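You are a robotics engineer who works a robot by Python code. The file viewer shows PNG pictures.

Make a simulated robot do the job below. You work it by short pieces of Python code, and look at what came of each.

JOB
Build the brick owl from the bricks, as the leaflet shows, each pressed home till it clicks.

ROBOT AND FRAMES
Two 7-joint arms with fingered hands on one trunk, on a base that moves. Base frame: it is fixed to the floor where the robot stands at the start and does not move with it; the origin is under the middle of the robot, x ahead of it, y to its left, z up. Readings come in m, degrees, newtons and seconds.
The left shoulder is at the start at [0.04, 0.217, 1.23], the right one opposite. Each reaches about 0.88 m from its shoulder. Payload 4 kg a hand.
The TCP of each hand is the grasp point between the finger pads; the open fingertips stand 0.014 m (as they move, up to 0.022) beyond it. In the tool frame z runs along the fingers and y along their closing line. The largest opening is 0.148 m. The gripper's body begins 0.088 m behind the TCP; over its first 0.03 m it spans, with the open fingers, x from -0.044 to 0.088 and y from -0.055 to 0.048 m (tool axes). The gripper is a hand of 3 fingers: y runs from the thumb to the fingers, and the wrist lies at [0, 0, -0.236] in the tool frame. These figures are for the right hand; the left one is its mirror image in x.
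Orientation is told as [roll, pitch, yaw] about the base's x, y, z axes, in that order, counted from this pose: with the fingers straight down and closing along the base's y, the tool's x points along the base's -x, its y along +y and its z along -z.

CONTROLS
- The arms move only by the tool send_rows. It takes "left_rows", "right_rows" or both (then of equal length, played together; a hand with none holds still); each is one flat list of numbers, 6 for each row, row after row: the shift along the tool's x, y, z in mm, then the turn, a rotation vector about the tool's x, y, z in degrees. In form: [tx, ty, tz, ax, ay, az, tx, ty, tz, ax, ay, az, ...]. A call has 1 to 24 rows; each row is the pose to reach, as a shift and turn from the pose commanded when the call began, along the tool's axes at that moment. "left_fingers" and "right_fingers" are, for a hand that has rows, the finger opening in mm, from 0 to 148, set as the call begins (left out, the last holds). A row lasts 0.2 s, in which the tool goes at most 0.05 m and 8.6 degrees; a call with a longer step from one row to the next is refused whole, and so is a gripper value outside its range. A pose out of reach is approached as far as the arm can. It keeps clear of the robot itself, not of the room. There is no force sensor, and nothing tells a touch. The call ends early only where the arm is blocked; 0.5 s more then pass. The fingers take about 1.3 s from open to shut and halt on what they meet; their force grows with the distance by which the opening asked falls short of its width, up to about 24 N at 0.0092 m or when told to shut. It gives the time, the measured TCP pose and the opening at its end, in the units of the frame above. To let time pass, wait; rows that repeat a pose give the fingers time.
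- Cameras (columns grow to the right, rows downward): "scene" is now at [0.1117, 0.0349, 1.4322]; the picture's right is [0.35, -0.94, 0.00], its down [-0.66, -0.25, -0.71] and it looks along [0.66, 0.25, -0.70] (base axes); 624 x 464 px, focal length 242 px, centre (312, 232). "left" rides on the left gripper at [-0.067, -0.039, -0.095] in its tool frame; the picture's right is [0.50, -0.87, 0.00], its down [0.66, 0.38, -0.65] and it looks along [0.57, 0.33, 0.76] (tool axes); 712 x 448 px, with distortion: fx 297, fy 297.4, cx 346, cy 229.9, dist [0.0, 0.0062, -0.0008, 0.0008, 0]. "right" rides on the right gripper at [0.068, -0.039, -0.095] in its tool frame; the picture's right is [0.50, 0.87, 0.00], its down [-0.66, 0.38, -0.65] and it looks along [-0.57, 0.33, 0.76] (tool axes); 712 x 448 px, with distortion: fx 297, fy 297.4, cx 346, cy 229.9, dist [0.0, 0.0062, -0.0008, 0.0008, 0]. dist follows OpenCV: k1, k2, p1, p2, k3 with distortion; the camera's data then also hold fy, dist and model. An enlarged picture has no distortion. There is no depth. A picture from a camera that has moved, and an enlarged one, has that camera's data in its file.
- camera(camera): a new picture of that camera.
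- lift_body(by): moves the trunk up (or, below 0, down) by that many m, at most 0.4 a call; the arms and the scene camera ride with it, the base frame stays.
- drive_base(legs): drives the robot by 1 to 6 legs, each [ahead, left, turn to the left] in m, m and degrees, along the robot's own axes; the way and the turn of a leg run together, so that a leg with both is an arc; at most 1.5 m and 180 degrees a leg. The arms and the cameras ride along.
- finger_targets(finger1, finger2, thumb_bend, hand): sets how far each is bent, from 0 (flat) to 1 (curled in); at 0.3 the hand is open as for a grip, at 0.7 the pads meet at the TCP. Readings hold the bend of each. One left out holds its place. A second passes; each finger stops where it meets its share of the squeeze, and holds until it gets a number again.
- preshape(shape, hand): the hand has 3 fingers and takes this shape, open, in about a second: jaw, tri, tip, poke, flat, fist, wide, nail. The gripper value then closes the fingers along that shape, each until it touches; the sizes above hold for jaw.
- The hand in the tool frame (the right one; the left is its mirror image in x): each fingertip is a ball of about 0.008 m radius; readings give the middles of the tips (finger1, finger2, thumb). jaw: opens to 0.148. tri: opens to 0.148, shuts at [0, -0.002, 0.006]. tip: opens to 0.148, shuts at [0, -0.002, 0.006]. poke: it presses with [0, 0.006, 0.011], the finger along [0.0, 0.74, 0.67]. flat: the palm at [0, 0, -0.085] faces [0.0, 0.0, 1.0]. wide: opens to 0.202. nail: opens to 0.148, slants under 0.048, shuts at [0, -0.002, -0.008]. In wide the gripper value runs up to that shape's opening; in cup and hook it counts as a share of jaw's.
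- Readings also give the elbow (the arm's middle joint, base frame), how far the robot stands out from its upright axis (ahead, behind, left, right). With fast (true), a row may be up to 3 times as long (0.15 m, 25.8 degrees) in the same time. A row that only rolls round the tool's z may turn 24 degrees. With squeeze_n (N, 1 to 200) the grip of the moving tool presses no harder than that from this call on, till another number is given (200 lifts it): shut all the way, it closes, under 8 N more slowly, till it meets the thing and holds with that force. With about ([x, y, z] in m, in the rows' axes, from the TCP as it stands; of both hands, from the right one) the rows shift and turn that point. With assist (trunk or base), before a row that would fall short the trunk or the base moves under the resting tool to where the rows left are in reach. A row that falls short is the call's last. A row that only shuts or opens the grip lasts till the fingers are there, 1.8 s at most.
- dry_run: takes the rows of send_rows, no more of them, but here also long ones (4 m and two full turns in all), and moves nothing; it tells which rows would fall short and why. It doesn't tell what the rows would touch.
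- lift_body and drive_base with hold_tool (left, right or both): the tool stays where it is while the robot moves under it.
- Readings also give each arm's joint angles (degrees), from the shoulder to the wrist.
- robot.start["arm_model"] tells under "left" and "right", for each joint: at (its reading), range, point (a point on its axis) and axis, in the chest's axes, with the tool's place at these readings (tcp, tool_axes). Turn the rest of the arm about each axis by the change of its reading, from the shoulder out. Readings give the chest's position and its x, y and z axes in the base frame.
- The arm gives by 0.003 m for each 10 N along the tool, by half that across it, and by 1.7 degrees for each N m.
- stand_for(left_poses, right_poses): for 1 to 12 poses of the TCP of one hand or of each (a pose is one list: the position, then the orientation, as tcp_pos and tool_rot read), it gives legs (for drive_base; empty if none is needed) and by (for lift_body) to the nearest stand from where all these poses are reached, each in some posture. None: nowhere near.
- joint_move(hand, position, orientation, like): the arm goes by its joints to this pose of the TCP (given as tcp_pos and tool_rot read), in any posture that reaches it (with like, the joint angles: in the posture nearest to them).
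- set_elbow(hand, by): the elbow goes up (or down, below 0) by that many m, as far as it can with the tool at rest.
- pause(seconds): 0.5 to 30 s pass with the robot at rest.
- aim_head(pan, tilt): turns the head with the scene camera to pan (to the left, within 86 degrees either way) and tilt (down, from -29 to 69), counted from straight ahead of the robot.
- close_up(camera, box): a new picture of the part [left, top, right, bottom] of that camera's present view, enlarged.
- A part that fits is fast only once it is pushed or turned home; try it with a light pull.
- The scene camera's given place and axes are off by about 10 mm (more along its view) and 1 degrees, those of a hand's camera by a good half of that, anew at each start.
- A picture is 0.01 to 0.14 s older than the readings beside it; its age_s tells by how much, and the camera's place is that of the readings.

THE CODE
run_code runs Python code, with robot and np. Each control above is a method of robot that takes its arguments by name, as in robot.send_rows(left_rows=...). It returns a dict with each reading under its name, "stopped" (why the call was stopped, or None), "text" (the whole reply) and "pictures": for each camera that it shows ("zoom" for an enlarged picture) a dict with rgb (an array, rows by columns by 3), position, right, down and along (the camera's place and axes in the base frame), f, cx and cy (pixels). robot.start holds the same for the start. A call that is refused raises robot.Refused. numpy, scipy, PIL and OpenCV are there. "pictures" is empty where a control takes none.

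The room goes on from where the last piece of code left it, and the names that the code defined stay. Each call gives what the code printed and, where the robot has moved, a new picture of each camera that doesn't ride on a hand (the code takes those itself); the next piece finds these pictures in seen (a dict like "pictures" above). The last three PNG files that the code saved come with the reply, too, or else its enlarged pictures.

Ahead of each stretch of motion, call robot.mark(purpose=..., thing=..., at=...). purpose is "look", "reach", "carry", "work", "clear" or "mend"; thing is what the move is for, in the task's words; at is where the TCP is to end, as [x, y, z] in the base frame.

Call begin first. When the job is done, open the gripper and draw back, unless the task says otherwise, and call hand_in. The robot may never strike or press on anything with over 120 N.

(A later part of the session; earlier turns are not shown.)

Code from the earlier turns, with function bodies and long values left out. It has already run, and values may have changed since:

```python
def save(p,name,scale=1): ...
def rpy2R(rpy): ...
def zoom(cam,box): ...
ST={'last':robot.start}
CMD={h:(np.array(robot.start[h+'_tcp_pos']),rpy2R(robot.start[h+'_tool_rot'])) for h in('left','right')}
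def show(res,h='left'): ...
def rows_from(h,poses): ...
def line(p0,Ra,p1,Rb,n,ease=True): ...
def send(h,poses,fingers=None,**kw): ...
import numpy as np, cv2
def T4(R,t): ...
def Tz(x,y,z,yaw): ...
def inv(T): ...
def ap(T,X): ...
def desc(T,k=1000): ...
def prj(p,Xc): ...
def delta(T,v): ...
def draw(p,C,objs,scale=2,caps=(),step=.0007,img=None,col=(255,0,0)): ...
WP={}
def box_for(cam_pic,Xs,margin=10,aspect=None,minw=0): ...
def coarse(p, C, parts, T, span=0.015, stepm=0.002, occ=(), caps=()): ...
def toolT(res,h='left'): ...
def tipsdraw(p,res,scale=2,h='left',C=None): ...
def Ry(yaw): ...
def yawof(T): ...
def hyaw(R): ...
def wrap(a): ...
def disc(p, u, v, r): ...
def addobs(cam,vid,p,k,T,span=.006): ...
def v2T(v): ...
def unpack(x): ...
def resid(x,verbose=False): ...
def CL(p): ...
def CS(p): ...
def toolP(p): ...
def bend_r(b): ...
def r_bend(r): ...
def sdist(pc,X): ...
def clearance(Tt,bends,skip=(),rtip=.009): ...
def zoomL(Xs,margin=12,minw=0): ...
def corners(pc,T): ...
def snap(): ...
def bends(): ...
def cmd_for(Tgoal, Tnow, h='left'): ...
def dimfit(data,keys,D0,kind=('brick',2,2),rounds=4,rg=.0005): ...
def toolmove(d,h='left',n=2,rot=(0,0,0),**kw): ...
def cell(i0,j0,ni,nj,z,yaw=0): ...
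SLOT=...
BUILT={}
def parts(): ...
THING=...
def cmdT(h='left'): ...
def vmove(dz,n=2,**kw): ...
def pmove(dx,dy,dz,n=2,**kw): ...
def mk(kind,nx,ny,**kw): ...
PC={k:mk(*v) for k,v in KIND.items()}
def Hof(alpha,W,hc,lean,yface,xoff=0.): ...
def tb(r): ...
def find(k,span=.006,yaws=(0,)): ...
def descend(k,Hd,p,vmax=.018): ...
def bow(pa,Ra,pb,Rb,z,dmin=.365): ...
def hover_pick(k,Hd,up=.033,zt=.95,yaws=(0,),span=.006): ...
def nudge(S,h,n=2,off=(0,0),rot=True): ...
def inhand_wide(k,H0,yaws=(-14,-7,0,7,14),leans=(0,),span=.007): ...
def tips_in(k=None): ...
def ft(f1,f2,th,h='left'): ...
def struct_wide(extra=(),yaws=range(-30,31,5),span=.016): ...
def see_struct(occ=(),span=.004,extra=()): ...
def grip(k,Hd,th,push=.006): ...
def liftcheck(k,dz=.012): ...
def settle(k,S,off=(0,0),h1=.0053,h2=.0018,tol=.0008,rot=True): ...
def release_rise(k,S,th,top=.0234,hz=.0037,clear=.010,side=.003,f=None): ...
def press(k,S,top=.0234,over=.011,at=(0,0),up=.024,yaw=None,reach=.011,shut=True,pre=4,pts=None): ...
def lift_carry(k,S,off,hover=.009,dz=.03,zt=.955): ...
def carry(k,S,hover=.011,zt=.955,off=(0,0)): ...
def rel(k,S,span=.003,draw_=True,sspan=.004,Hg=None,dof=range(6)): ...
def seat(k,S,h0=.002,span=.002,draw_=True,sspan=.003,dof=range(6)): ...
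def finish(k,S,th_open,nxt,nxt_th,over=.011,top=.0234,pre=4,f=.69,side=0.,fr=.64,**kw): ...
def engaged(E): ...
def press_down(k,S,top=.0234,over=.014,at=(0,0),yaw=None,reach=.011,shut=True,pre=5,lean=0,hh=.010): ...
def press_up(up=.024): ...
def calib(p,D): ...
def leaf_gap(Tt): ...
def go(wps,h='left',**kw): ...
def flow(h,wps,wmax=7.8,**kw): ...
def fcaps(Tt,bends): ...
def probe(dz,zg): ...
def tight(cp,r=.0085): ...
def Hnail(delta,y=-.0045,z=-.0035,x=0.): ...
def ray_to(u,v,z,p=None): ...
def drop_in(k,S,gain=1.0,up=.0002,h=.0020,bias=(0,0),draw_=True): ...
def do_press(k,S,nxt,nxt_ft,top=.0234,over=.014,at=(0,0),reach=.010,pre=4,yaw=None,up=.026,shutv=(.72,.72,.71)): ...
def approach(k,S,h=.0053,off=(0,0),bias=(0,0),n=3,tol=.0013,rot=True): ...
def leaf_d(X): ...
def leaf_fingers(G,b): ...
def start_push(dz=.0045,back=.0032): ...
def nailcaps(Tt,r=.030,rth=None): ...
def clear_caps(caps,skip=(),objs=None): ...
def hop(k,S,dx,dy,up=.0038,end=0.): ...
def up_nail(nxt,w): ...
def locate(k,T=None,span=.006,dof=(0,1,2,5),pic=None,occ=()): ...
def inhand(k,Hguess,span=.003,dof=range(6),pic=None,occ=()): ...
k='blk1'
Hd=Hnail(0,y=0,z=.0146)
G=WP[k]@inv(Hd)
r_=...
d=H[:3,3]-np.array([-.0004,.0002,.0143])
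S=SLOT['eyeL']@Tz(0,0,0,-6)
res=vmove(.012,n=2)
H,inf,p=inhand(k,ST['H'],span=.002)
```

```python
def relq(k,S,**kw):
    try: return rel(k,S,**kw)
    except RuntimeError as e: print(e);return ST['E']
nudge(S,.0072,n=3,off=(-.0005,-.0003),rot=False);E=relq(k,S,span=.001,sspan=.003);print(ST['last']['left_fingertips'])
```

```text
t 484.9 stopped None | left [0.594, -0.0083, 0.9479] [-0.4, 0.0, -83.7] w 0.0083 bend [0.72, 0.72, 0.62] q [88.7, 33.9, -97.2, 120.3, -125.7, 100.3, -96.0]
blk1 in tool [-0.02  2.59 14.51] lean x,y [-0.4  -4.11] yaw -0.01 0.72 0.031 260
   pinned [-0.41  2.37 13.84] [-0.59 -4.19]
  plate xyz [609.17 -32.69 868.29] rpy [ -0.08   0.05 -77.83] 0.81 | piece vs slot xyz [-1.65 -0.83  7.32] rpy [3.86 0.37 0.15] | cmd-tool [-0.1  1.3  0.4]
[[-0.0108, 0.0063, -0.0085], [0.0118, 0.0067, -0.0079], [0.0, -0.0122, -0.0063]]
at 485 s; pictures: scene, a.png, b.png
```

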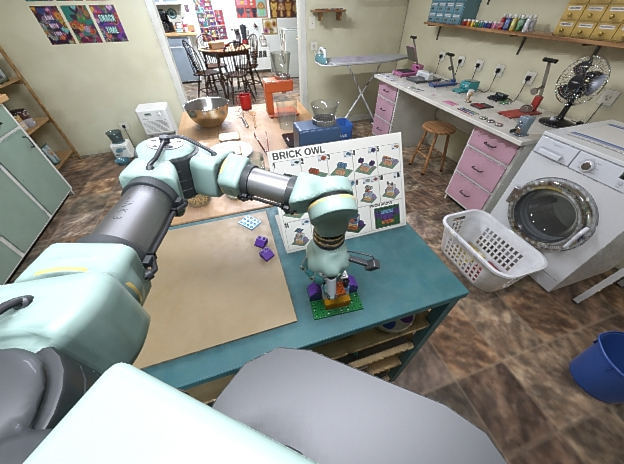

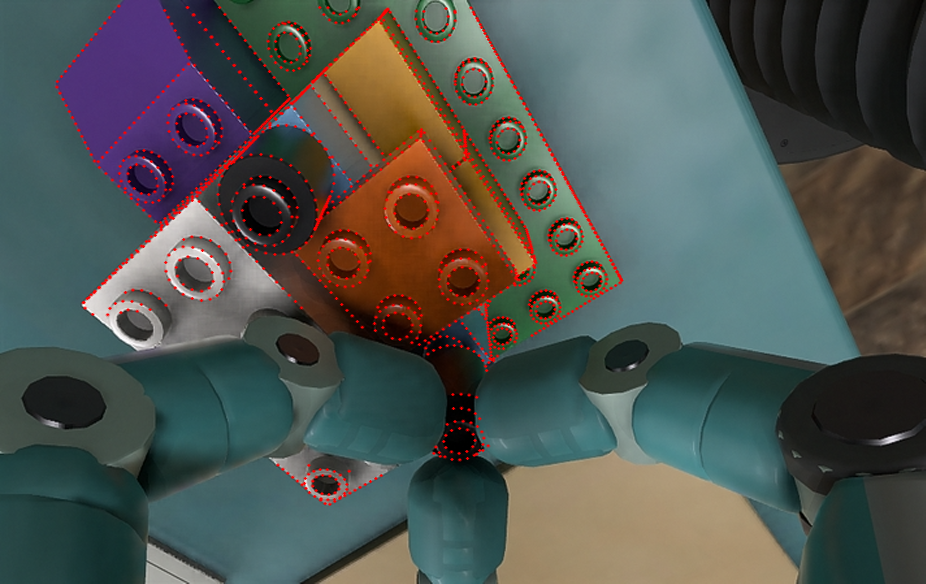

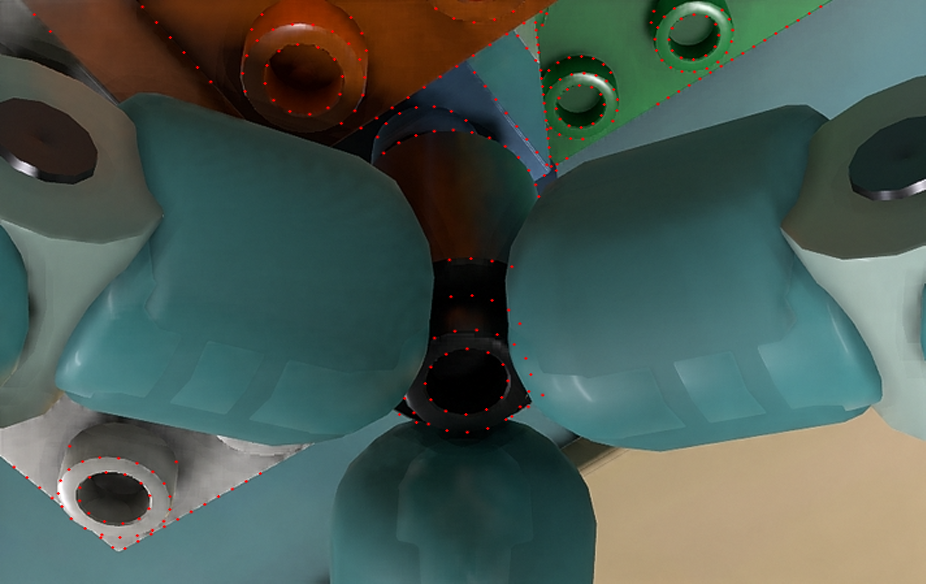

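```python
nudge(S,.0056,n=2,off=(0,0),rot=False);E=relq(k,S,span=.001,sspan=.002,draw_=False)
if np.abs(E[:2,3]).max()<.0008:
    try: E=drop_in(k,S,gain=.9,up=0.,h=.0020)
    except RuntimeError as e: print(e)
print(ST['last']['left_fingertips'])
```

```text
t 485.8 stopped None | left [0.5945, -0.009, 0.9457] [-0.4, 0.0, -83.7] w 0.0083 bend [0.73, 0.72, 0.61] q [88.5, 33.7, -97.3, 119.9, -125.9, 100.1, -96.1]
blk1 in tool [ 0.09  2.57 14.39] lean x,y [-0.04 -5.25] yaw -0.02 0.69 0.033 256
   pinned [-0.23  2.39 13.84] [-0.25 -5.34]
  plate xyz [608.59 -33.   868.74] rpy [ -0.24   0.1  -77.88] 0.8 | piece vs slot xyz [-0.43  0.04  4.8 ] rpy [5.02 0.07 0.16] | cmd-tool [0.2 1.4 0.7]
poor fit
t 486.8 stopped None | left [0.5945, -0.0089, 0.9443] [-0.4, 0.0, -83.7] w 0.0089 bend [0.73, 0.72, 0.61] q [88.2, 33.7, -97.4, 119.9, -126.1, 99.9, -96.0]
blk1 in tool [-0.79  2.64 13.8 ] lean x,y [ 1.69 -6.02] yaw -0.05 0.74 0.044 239
   pinned [-0.76  2.65 13.84] [ 1.63 -6.04]
  plate xyz [608.93 -32.21 869.45] rpy [ -0.09   0.08 -77.81] 0.8 | piece vs slot xyz [-0.09  0.25  3.2 ] rpy [ 5.72 -1.83  0.14] | cmd-tool [ 0.2  0.1 -1.2]
engaged True
[[-0.011, 0.0058, -0.0088], [0.0127, 0.0056, -0.0075], [0.0, -0.0122, -0.0063]]
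at 487 s; pictures: scene, a.png, b.png
```

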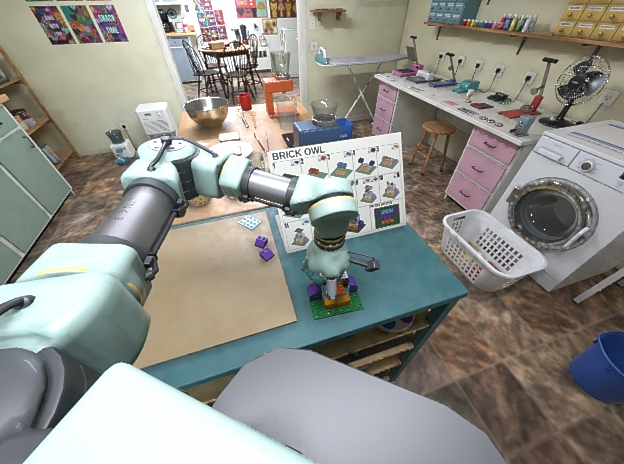

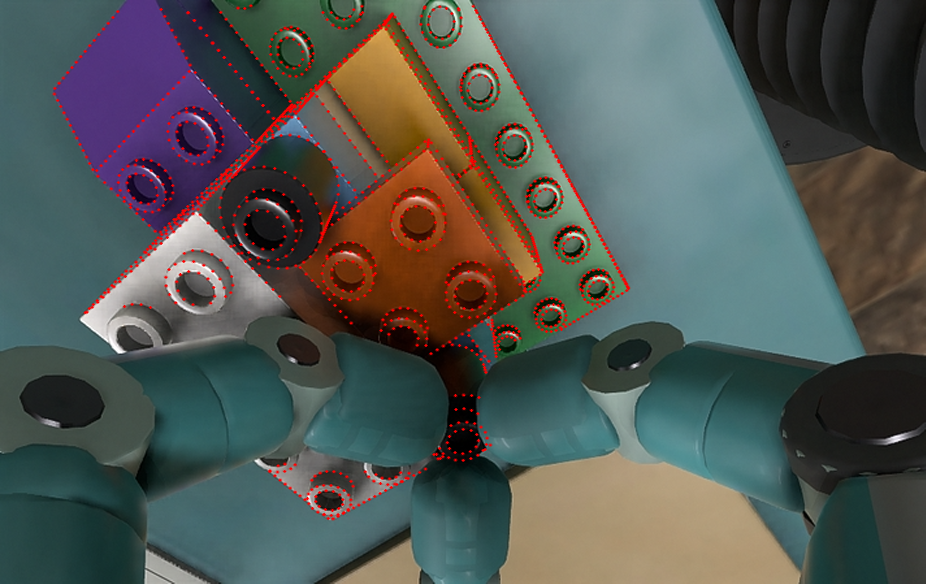

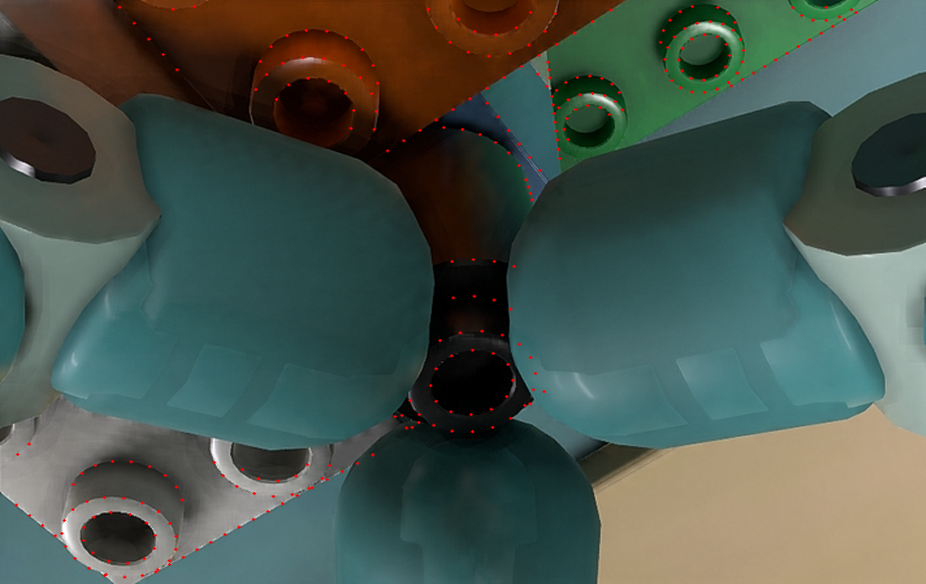

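```python
pmove(.0005,.0016,-.0032,n=2);E=relq(k,S,span=.001,sspan=.002,draw_=False);print(ST['last']['left_fingertips'])
```

```text
cmd z 939.7 t 487.6 stopped None | left [0.5955, -0.0093, 0.9413] [-0.5, -0.1, -83.6] w 0.0099 bend [0.73, 0.72, 0.61] q [88.0, 33.7, -97.6, 119.5, -126.2, 99.6, -96.2]
blk1 in tool [ 0.67  3.03 15.68] lean x,y [ 2.19 -5.07] yaw -0.01 0.59 0.048 224
   pinned [-0.41  2.43 13.84] [ 1.41 -5.37]
  plate xyz [609.19 -32.51 869.35] rpy [ -0.18  -0.03 -77.9 ] 0.8 | piece vs slot xyz [-0.4   0.37  0.75] rpy [ 5.03 -1.61  0.3 ] | cmd-tool [ 1.1  0.1 -1.8]
poor fit
[[-0.0118, 0.0049, -0.0094], [0.0114, 0.006, -0.0085], [-0.0009, -0.0134, -0.0079]]
at 488 s; pictures: scene, 1261_zoom.png, 1262_zoom.png
```

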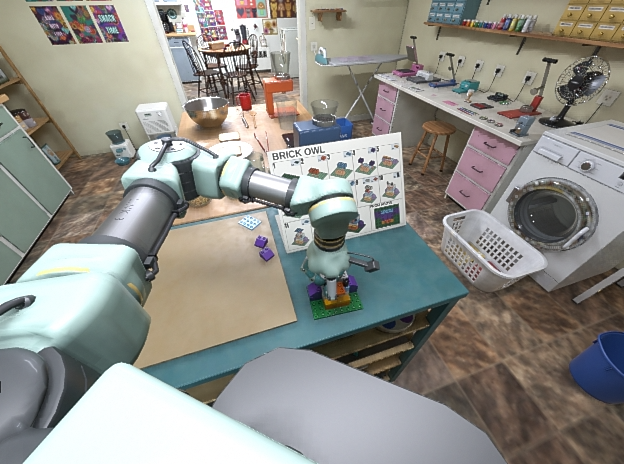

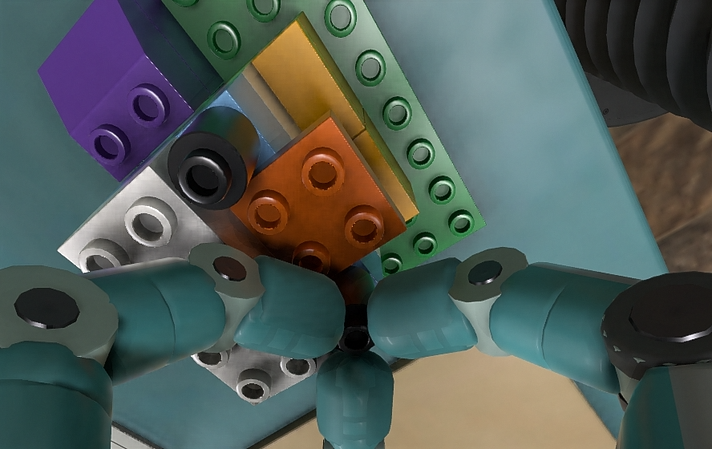

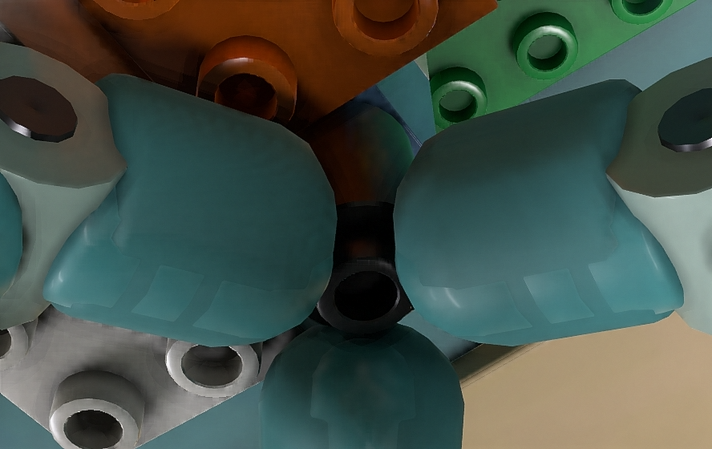

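```python
ST['zr']=None
p0,Rc=CMD['left']
res=send('left',[(p0+[0,0,.002],Rc)]);p0,Rc=CMD['left']
res=send('left',[(p0,Rc)],fingers=28,squeeze_n=200);show(res)
Rg=Ry(yawof(ST['TP']));c=ap(ST['TP'],S[:3,3]+[0,0,.0234+.011+.012])
ps=[(p0+[0,0,.008],Rc),(p0+[0,0,.017],Rc)]+line(p0+[0,0,.017],Rc,c+[-.0003,0,0],Rg,3)
res=send('left',ps);show(res)
E=seat(k,S,.002,span=.002)
```

```text
t 489.3 stopped None | left [0.5958, -0.0109, 0.9433] [-0.4, -0.2, -83.6] w 0.0278 bend [0.67, 0.68, 0.56] q [88.1, 33.6, -97.6, 119.5, -126.2, 99.7, -96.1]
t 490.9 stopped None | left [0.5969, -0.0111, 0.9721] [-0.1, -0.2, -77.9] w 0.0278 bend [0.67, 0.68, 0.56] q [91.1, 33.6, -95.3, 120.0, -123.8, 102.9, -91.8]
  plate xyz [613.1  -33.57 869.74] rpy [ -0.15  -0.02 -78.09] 0.83 | blk1 vs slot xyz [0.37 0.08 1.23] rpy [ 4.44 -1.01 -0.13] 0.97 436 | tcp vs slot [-0.5 -4.1 45.8] | cmd-tool [-0.4  0.9  0.1]
at 491 s; pictures: scene, a.png, b.png
```

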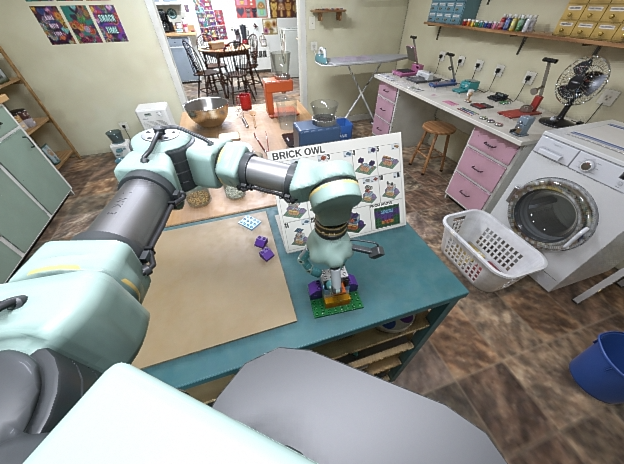

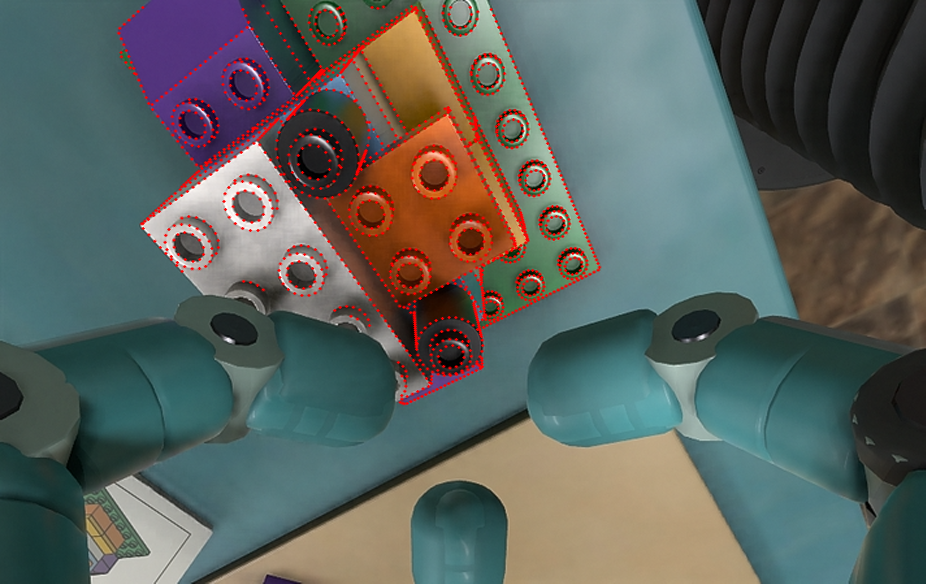

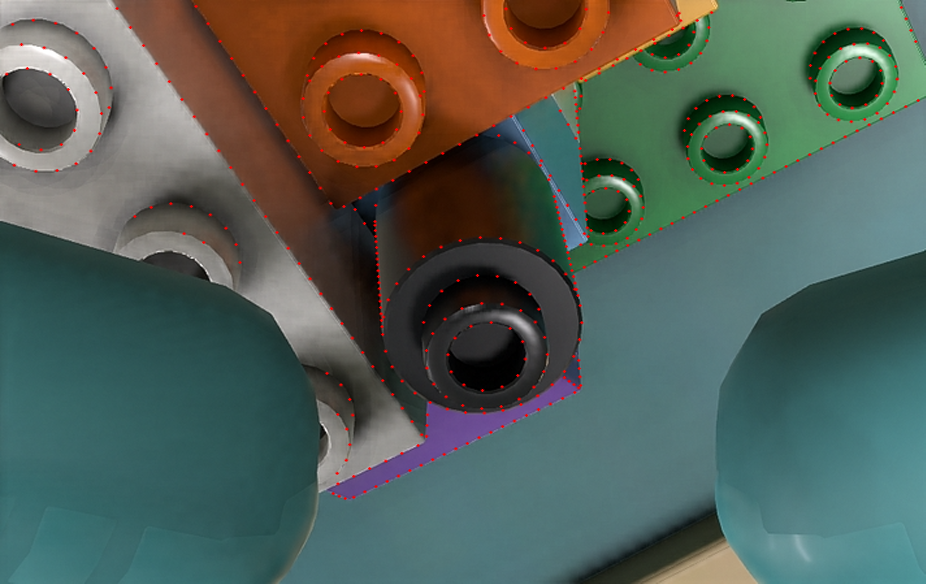

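```python
r_=ft(.715,.715,.69);t=np.array(r_['left_fingertips']);cen=t.mean(0);print(cen)
press_down(k,S,top=.0234,over=.008,at=(0,float(-cen[1])+.0003),reach=.009,shut=False,pre=2,hh=.009,yaw=yawof(ST['TP']))
up_nail('p34',60)
E=seat(k,S,0.,span=.001)
```

```text
t 492.4 bend [0.71, 0.71, 0.68] tips [[-7.0, 2.8, 2.6], [6.5, 3.2, 1.5], [-0.2, -7.3, 3.3]] w 0.0 
[-0.0002 -0.0004  0.0025]
t 494.2 stopped None | left [0.6018, -0.011, 0.9555] [0.1, -0.3, -77.9] w 0.0 bend [0.7, 0.7, 0.69] q [89.5, 33.7, -96.5, 118.8, -125.3, 101.3, -92.1]
[[-0.007, 0.0043, 0.0051], [0.0064, 0.0039, 0.0051], [0.0009, -0.0083, 0.0063]]
t 495.4 stopped None | left [0.6012, -0.0103, 0.9669] [0.0, -0.1, -78.0] w 0.0 bend [0.71, 0.7, 0.69] q [90.8, 33.8, -96.0, 119.1, -124.0, 102.1, -92.5]
t 496.6 stopped None | left [0.6022, -0.01, 0.984] [0.0, -0.1, -77.9] w 0.0593 bend [0.55, 0.55, 0.46] q [92.6, 33.9, -95.1, 119.4, -122.4, 103.3, -92.9]
nail [[-0.0341, 0.0195, -0.0009], [0.0324, 0.0188, -0.001], [0.0, -0.0381, -0.0011]]
  plate xyz [613.24 -33.61 869.67] rpy [ -0.24  -0.02 -78.13] 0.85 | blk1 vs slot xyz [-0.05  0.05 -0.28] rpy [0.11 0.16 0.  ] 0.98 436 | tcp vs slot [-0.5  1.1 55.8] | cmd-tool [-1.1  0.4  0.3]
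at 497 s; pictures: scene, a.png, b.png
```

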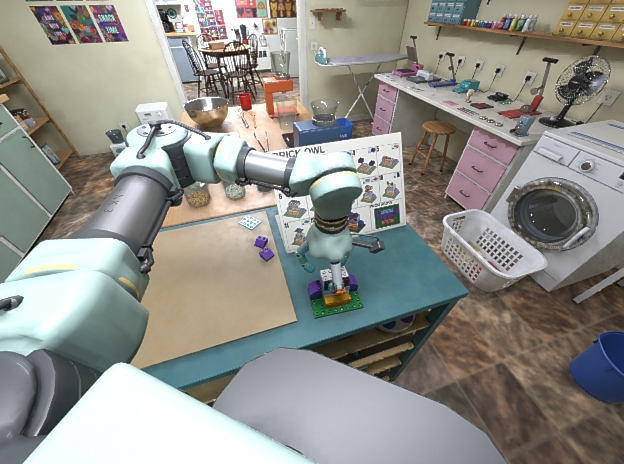

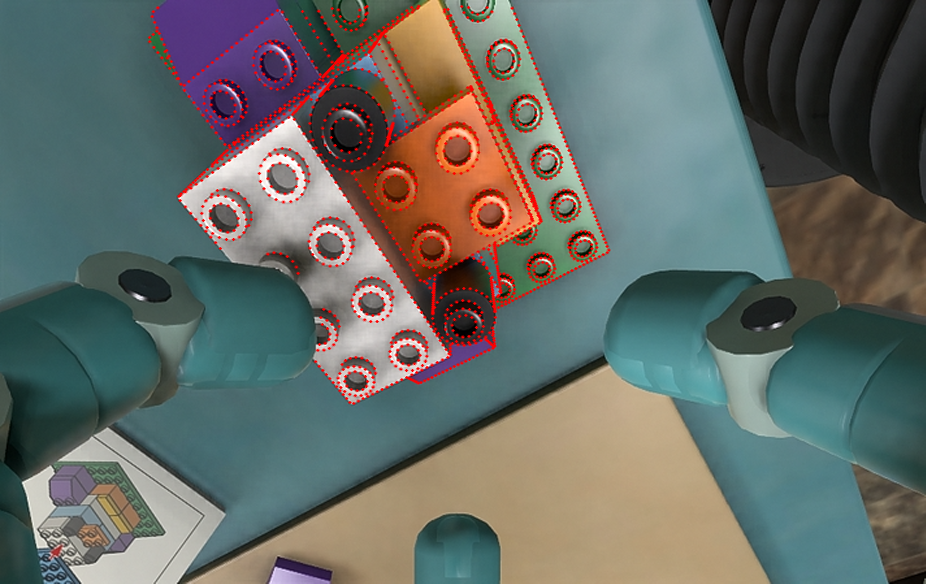

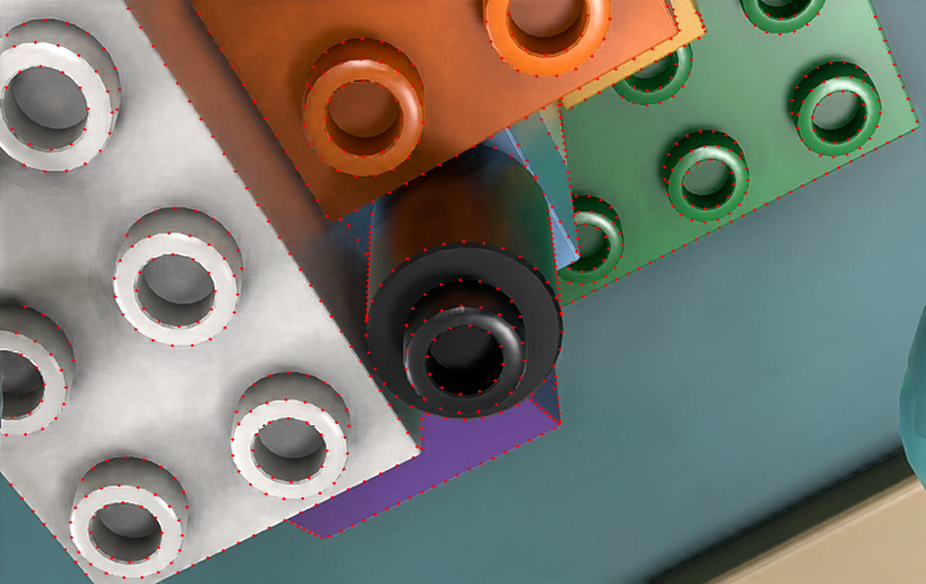

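```python
BUILT[k]=S.copy();k='p34';print(PC[k].nx,PC[k].ny,desc(WP[k]))
for add in (0,180):
    G=WP[k]@Tz(0,0,0,add)@inv(Hnail(90,y=.0035,z=.003));print(round(hyaw(G[:3,:3])),np.round(G[:3,3],3),clear_caps(fcaps(G,bends()),skip=(k,)),round(leaf_gap(G),3),'cam',np.round(ap(G,np.array([-.078,-.045,-.105])),3))
save(zoom('scene',[225,140,330,262])['rgb'],'a.png');save(zoom('scene',[232,196,300,247])['rgb'],'b.png')
```

```text
4 3 xyz [901.02 234.34 871.4 ] rpy [   0.     0.  -124.8]
145 [0.903 0.237 0.874] {} 0.044 cam [0.865 0.319 0.979]
-35 [0.899 0.231 0.874] {} 0.038 cam [0.937 0.15  0.979]
at 497 s; pictures: a.png, b.png
```

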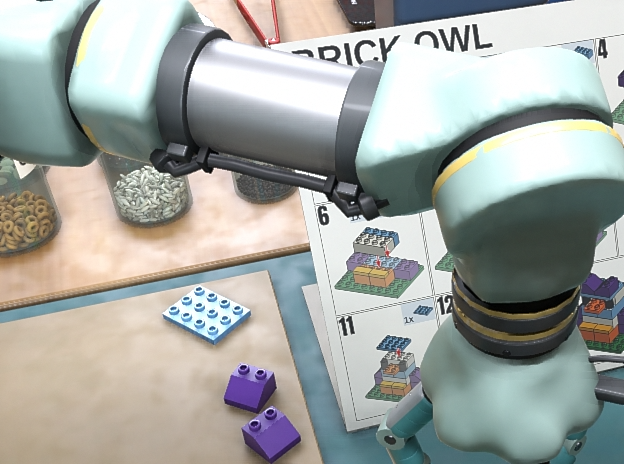

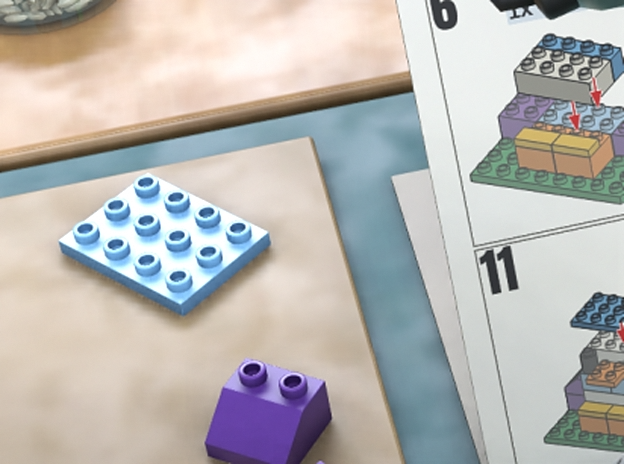

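```python
import inspect
from PIL import Image
r=robot.camera(camera='scene');p=r['pictures']['scene']
Image.fromarray(p['rgb']).resize((1248,928),Image.LANCZOS).save('a.png')
p=snap();Image.fromarray(p['rgb']).resize((1424,896),Image.LANCZOS).save('b.png')
print(r['text'])
print({k:desc(v) for k,v in WP.items()})
```

```text
taken
{'p34': 'xyz [901.02 234.34 871.4 ] rpy [   0.     0.  -124.8]', 'slopeB': 'xyz [801.17 181.21 871.4 ] rpy [  0.     0.   156.28]', 'slopeC': 'xyz [749.99 156.46 871.4 ] rpy [   0.      0.   -132.18]'}
at 497 s; pictures: a.png, b.png
```

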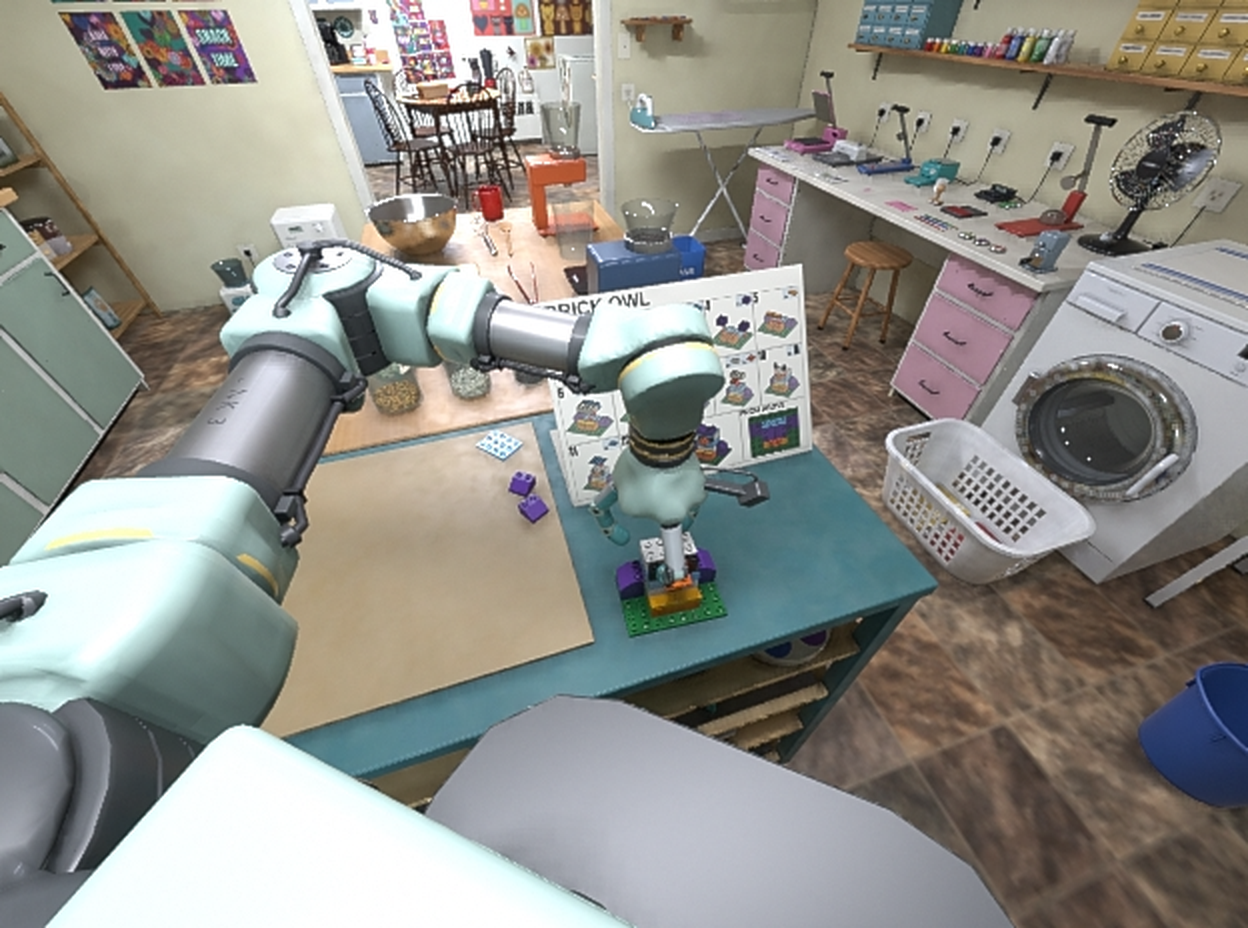

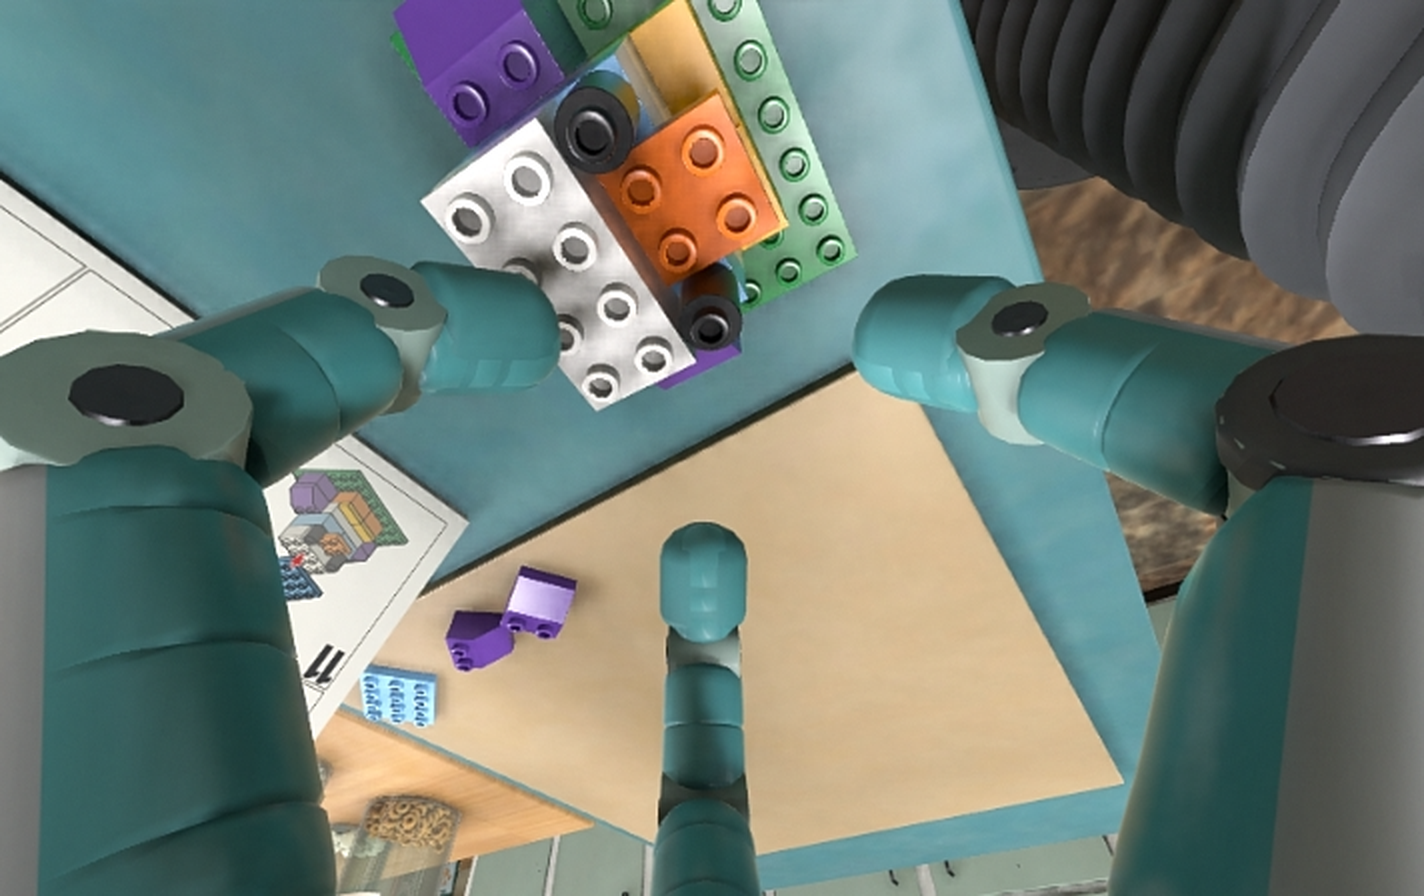

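```python
print(ST['last']['left_joints'] if 'left_joints' in ST['last'] else [q for q in ST['last']])
k='p34';Hd=Hnail(90,y=.0035,z=.003);G=WP[k]@inv(Hd);print(desc(G),hyaw(G[:3,:3]))
Ry_=lambda y: rpy2R([0,0,y])
yg=hyaw(G[:3,:3]);pg=G[:3,3]+[-.001,0,-.0003]
wps=[([.615,.035,.994],Ry_(-15)),([.69,.16,.985],Ry_(70)),([.83,.245,.945],Ry_(132)),(pg+[-.008,.002,.042],Ry_(yg)),(pg+[0,0,.03],Ry_(yg))]
ps=flow('left',wps,vmax=.044);print(len(ps))
print([round(leaf_gap(T4(R,p)),3) for p,R in ps])
```

```text
['stopped', 'text', 'clock', 'left_tcp_pos', 'left_tool_rot', 'left_gripper_width', 'left_shape', 'left_bend', 'left_fingertips', 'left_joint angles', 'left_elbow', 'right_tcp_pos', 'right_tool_rot', 'right_gripper_width', 'right_shape', 'right_bend', 'right_fingertips', 'right_joint angles', 'right_elbow', "left joints allow a turn about the tool's z of", 'trunk travel left (down, up)', 'robot x, y, heading', 'stands out', 'chest position', 'chest axes', 'head pan, tilt', 'pictures']
xyz [903.02 237.22 874.4 ] rpy [180.    0.  -34.8] 145.20381439536993
31
[np.float64(0.201), np.float64(0.196), np.float64(0.19), np.float64(0.185), np.float64(0.18), np.float64(0.177), np.float64(0.173), np.float64(0.169), np.float64(0.166), np.float64(0.163), np.float64(0.159), np.float64(0.156), np.float64(0.146), np.float64(0.136), np.float64(0.128), np.float64(0.122), np.float64(0.122), np.float64(0.117), np.float64(0.106), np.float64(0.096), np.float64(0.086), np.float64(0.08), np.float64(0.08), np.float64(0.087), np.float64(0.074), np.float64(0.058), np.float64(0.049), np.float64(0.046), np.float64(0.054), np.float64(0.05), np.float64(0.05)]
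at 497 s; pictures: none, as the robot has not moved
```

```python
robot.mark(purpose='reach',thing=THING[k],at=[float(x) for x in G[:3,3]])
wps1=[([.615,.035,.994],Ry_(-18)),([.69,.16,.985],Ry_(55)),([.815,.24,.955],Ry_(103))]
ps=flow('left',wps1,vmax=.044,wmax=8.3);print(len(ps),min(leaf_gap(T4(R,p)) for p,R in ps))
assert len(ps)<=24
res=go(wps1,vmax=.044,wmax=8.3);show(res);print(res['left_elbow'])
pA=snap();save(pA,'b.png',2)
```

```text
24 0.06885320420607002
left hand would fall short: row 24 (row 24: joint 7 at its end (1 is at the shoulder); short by 0.003 m and 154.0 degrees; another posture of the arm reaches the last pose; with assist the robot looks for a place from which the rows are in reach)
left fingertips at the last pose, as now bent (base frame): [[0.789, 0.269, 0.957], [0.804, 0.204, 0.957], [0.852, 0.249, 0.957]]
Traceback (most recent call last):
  File "code208", line 5, in <module>
    res=go(wps1,vmax=.044,wmax=8.3);show(res);print(res['left_elbow'])
  File "code72", line 17, in go
    return _go(wps,h,**kw)
  File "code15", line 33, in go
    if 'every row is in reach' not in t: print(t); raise RuntimeError('not in reach')
                                                   ^^^^^^^^^^^^^^^^^^^^^^^^^^^^^^^^^^
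RuntimeError: not in reach
at 497 s; pictures: scene
```

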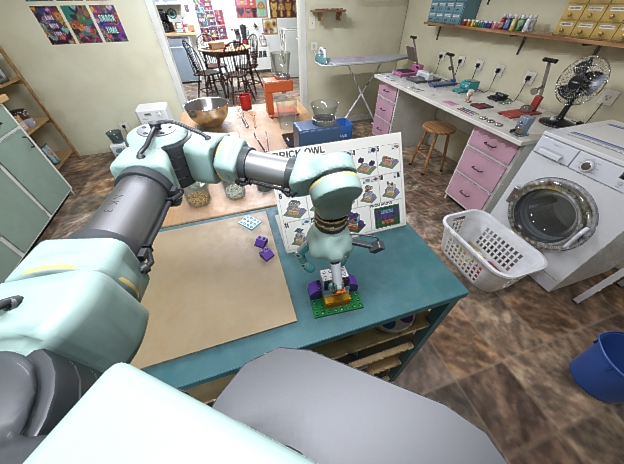

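```python
print(ST['last']['left_joint angles'],ST['last']["left joints allow a turn about the tool's z of"],hyaw(CMD['left'][1]))
wps1=[([.615,.035,.994],Ry_(-18)),([.69,.16,.985],Ry_(55)),([.815,.24,.955],Ry_(99))]
ps=flow('left',wps1,vmax=.044,wmax=8.3);print(len(ps))
print(robot.dry_run(left_rows=rows_from('left',ps))['text'])
```

```text
[92.6, 33.9, -95.1, 119.4, -122.4, 103.3, -92.9] [80.0, -300.0] -78.0925529299691
23
every row is in reach
left fingertips at the last pose, as now bent (base frame): [[0.791, 0.27, 0.957], [0.801, 0.205, 0.957], [0.852, 0.247, 0.957]]
at 497 s; pictures: scene
```

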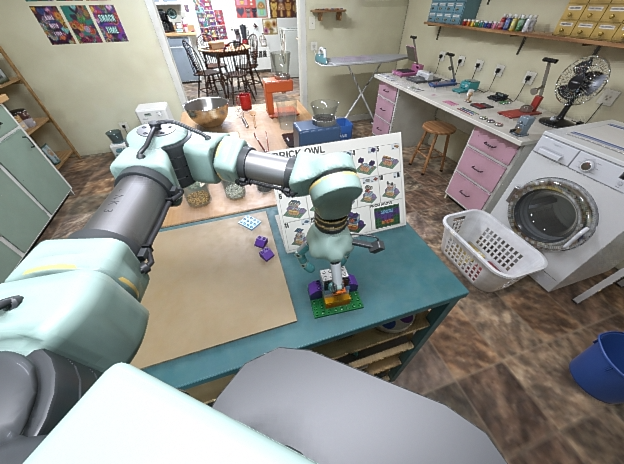

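```python
res=go(wps1,vmax=.044,wmax=8.3);show(res);print(res['left_elbow'])
pA=snap();save(pA,'b.png',2)
```

```text
t 502.4 stopped None | left [0.8151, 0.241, 0.9552] [-0.2, 0.2, 98.9] w 0.0592 bend [0.55, 0.55, 0.46] q [77.1, 59.1, -75.3, 83.4, -134.1, 112.7, 17.1]
[0.5904, 0.4171, 1.1849]
at 502 s; pictures: scene, b.png
```

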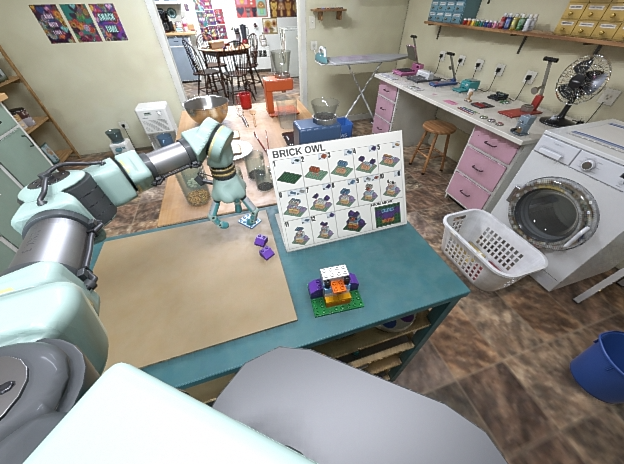

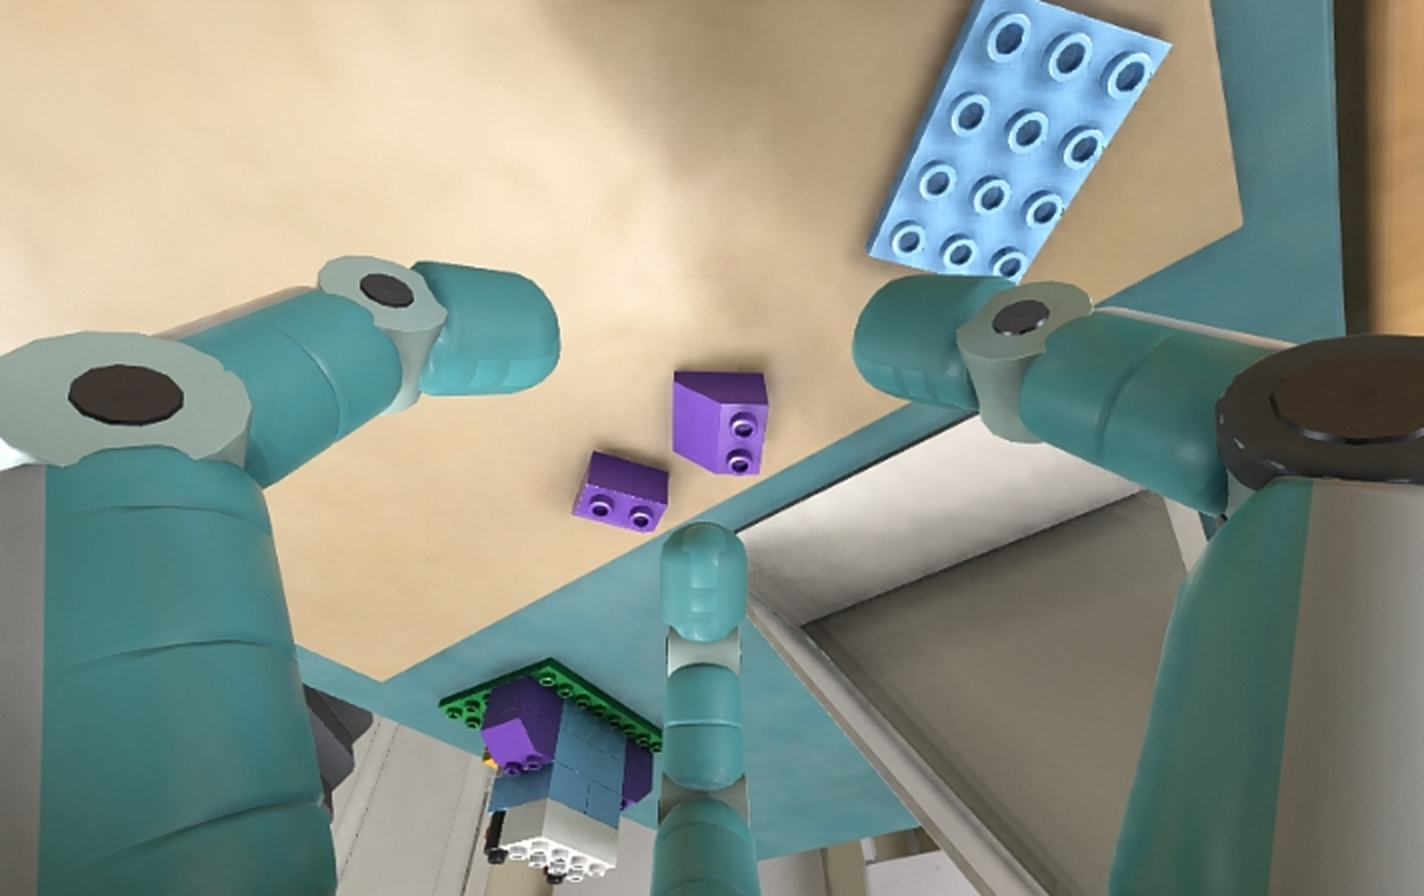

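```python
z1=zoom('scene',[282,205,372,255]);save(z1,'a.png',2)
z2=zoom('scene',[335,195,410,245]);save(z2,'b.png',2)
for q in ['slopeB','slopeC']:
    T,inf,p=locate(q,span=.008);print(q,desc(T),inf['inl'],np.round((T[:3,3]-WP[q][:3,3])*1e3,1))
    if inf['inl']>.7: WP[q]=T
z3=zoom('scene',[295,255,380,322]);save(z3,'c.png',2)
```

```text
slopeB xyz [798.43 183.75 870.6 ] rpy [  0.     0.   157.38] 0.97 [-2.7  2.5 -0.8]
slopeC xyz [747.51 159.8  870.86] rpy [   0.      0.   -132.61] 0.97 [-2.5  3.3 -0.5]
at 502 s; pictures: a.png, b.png, c.png
```

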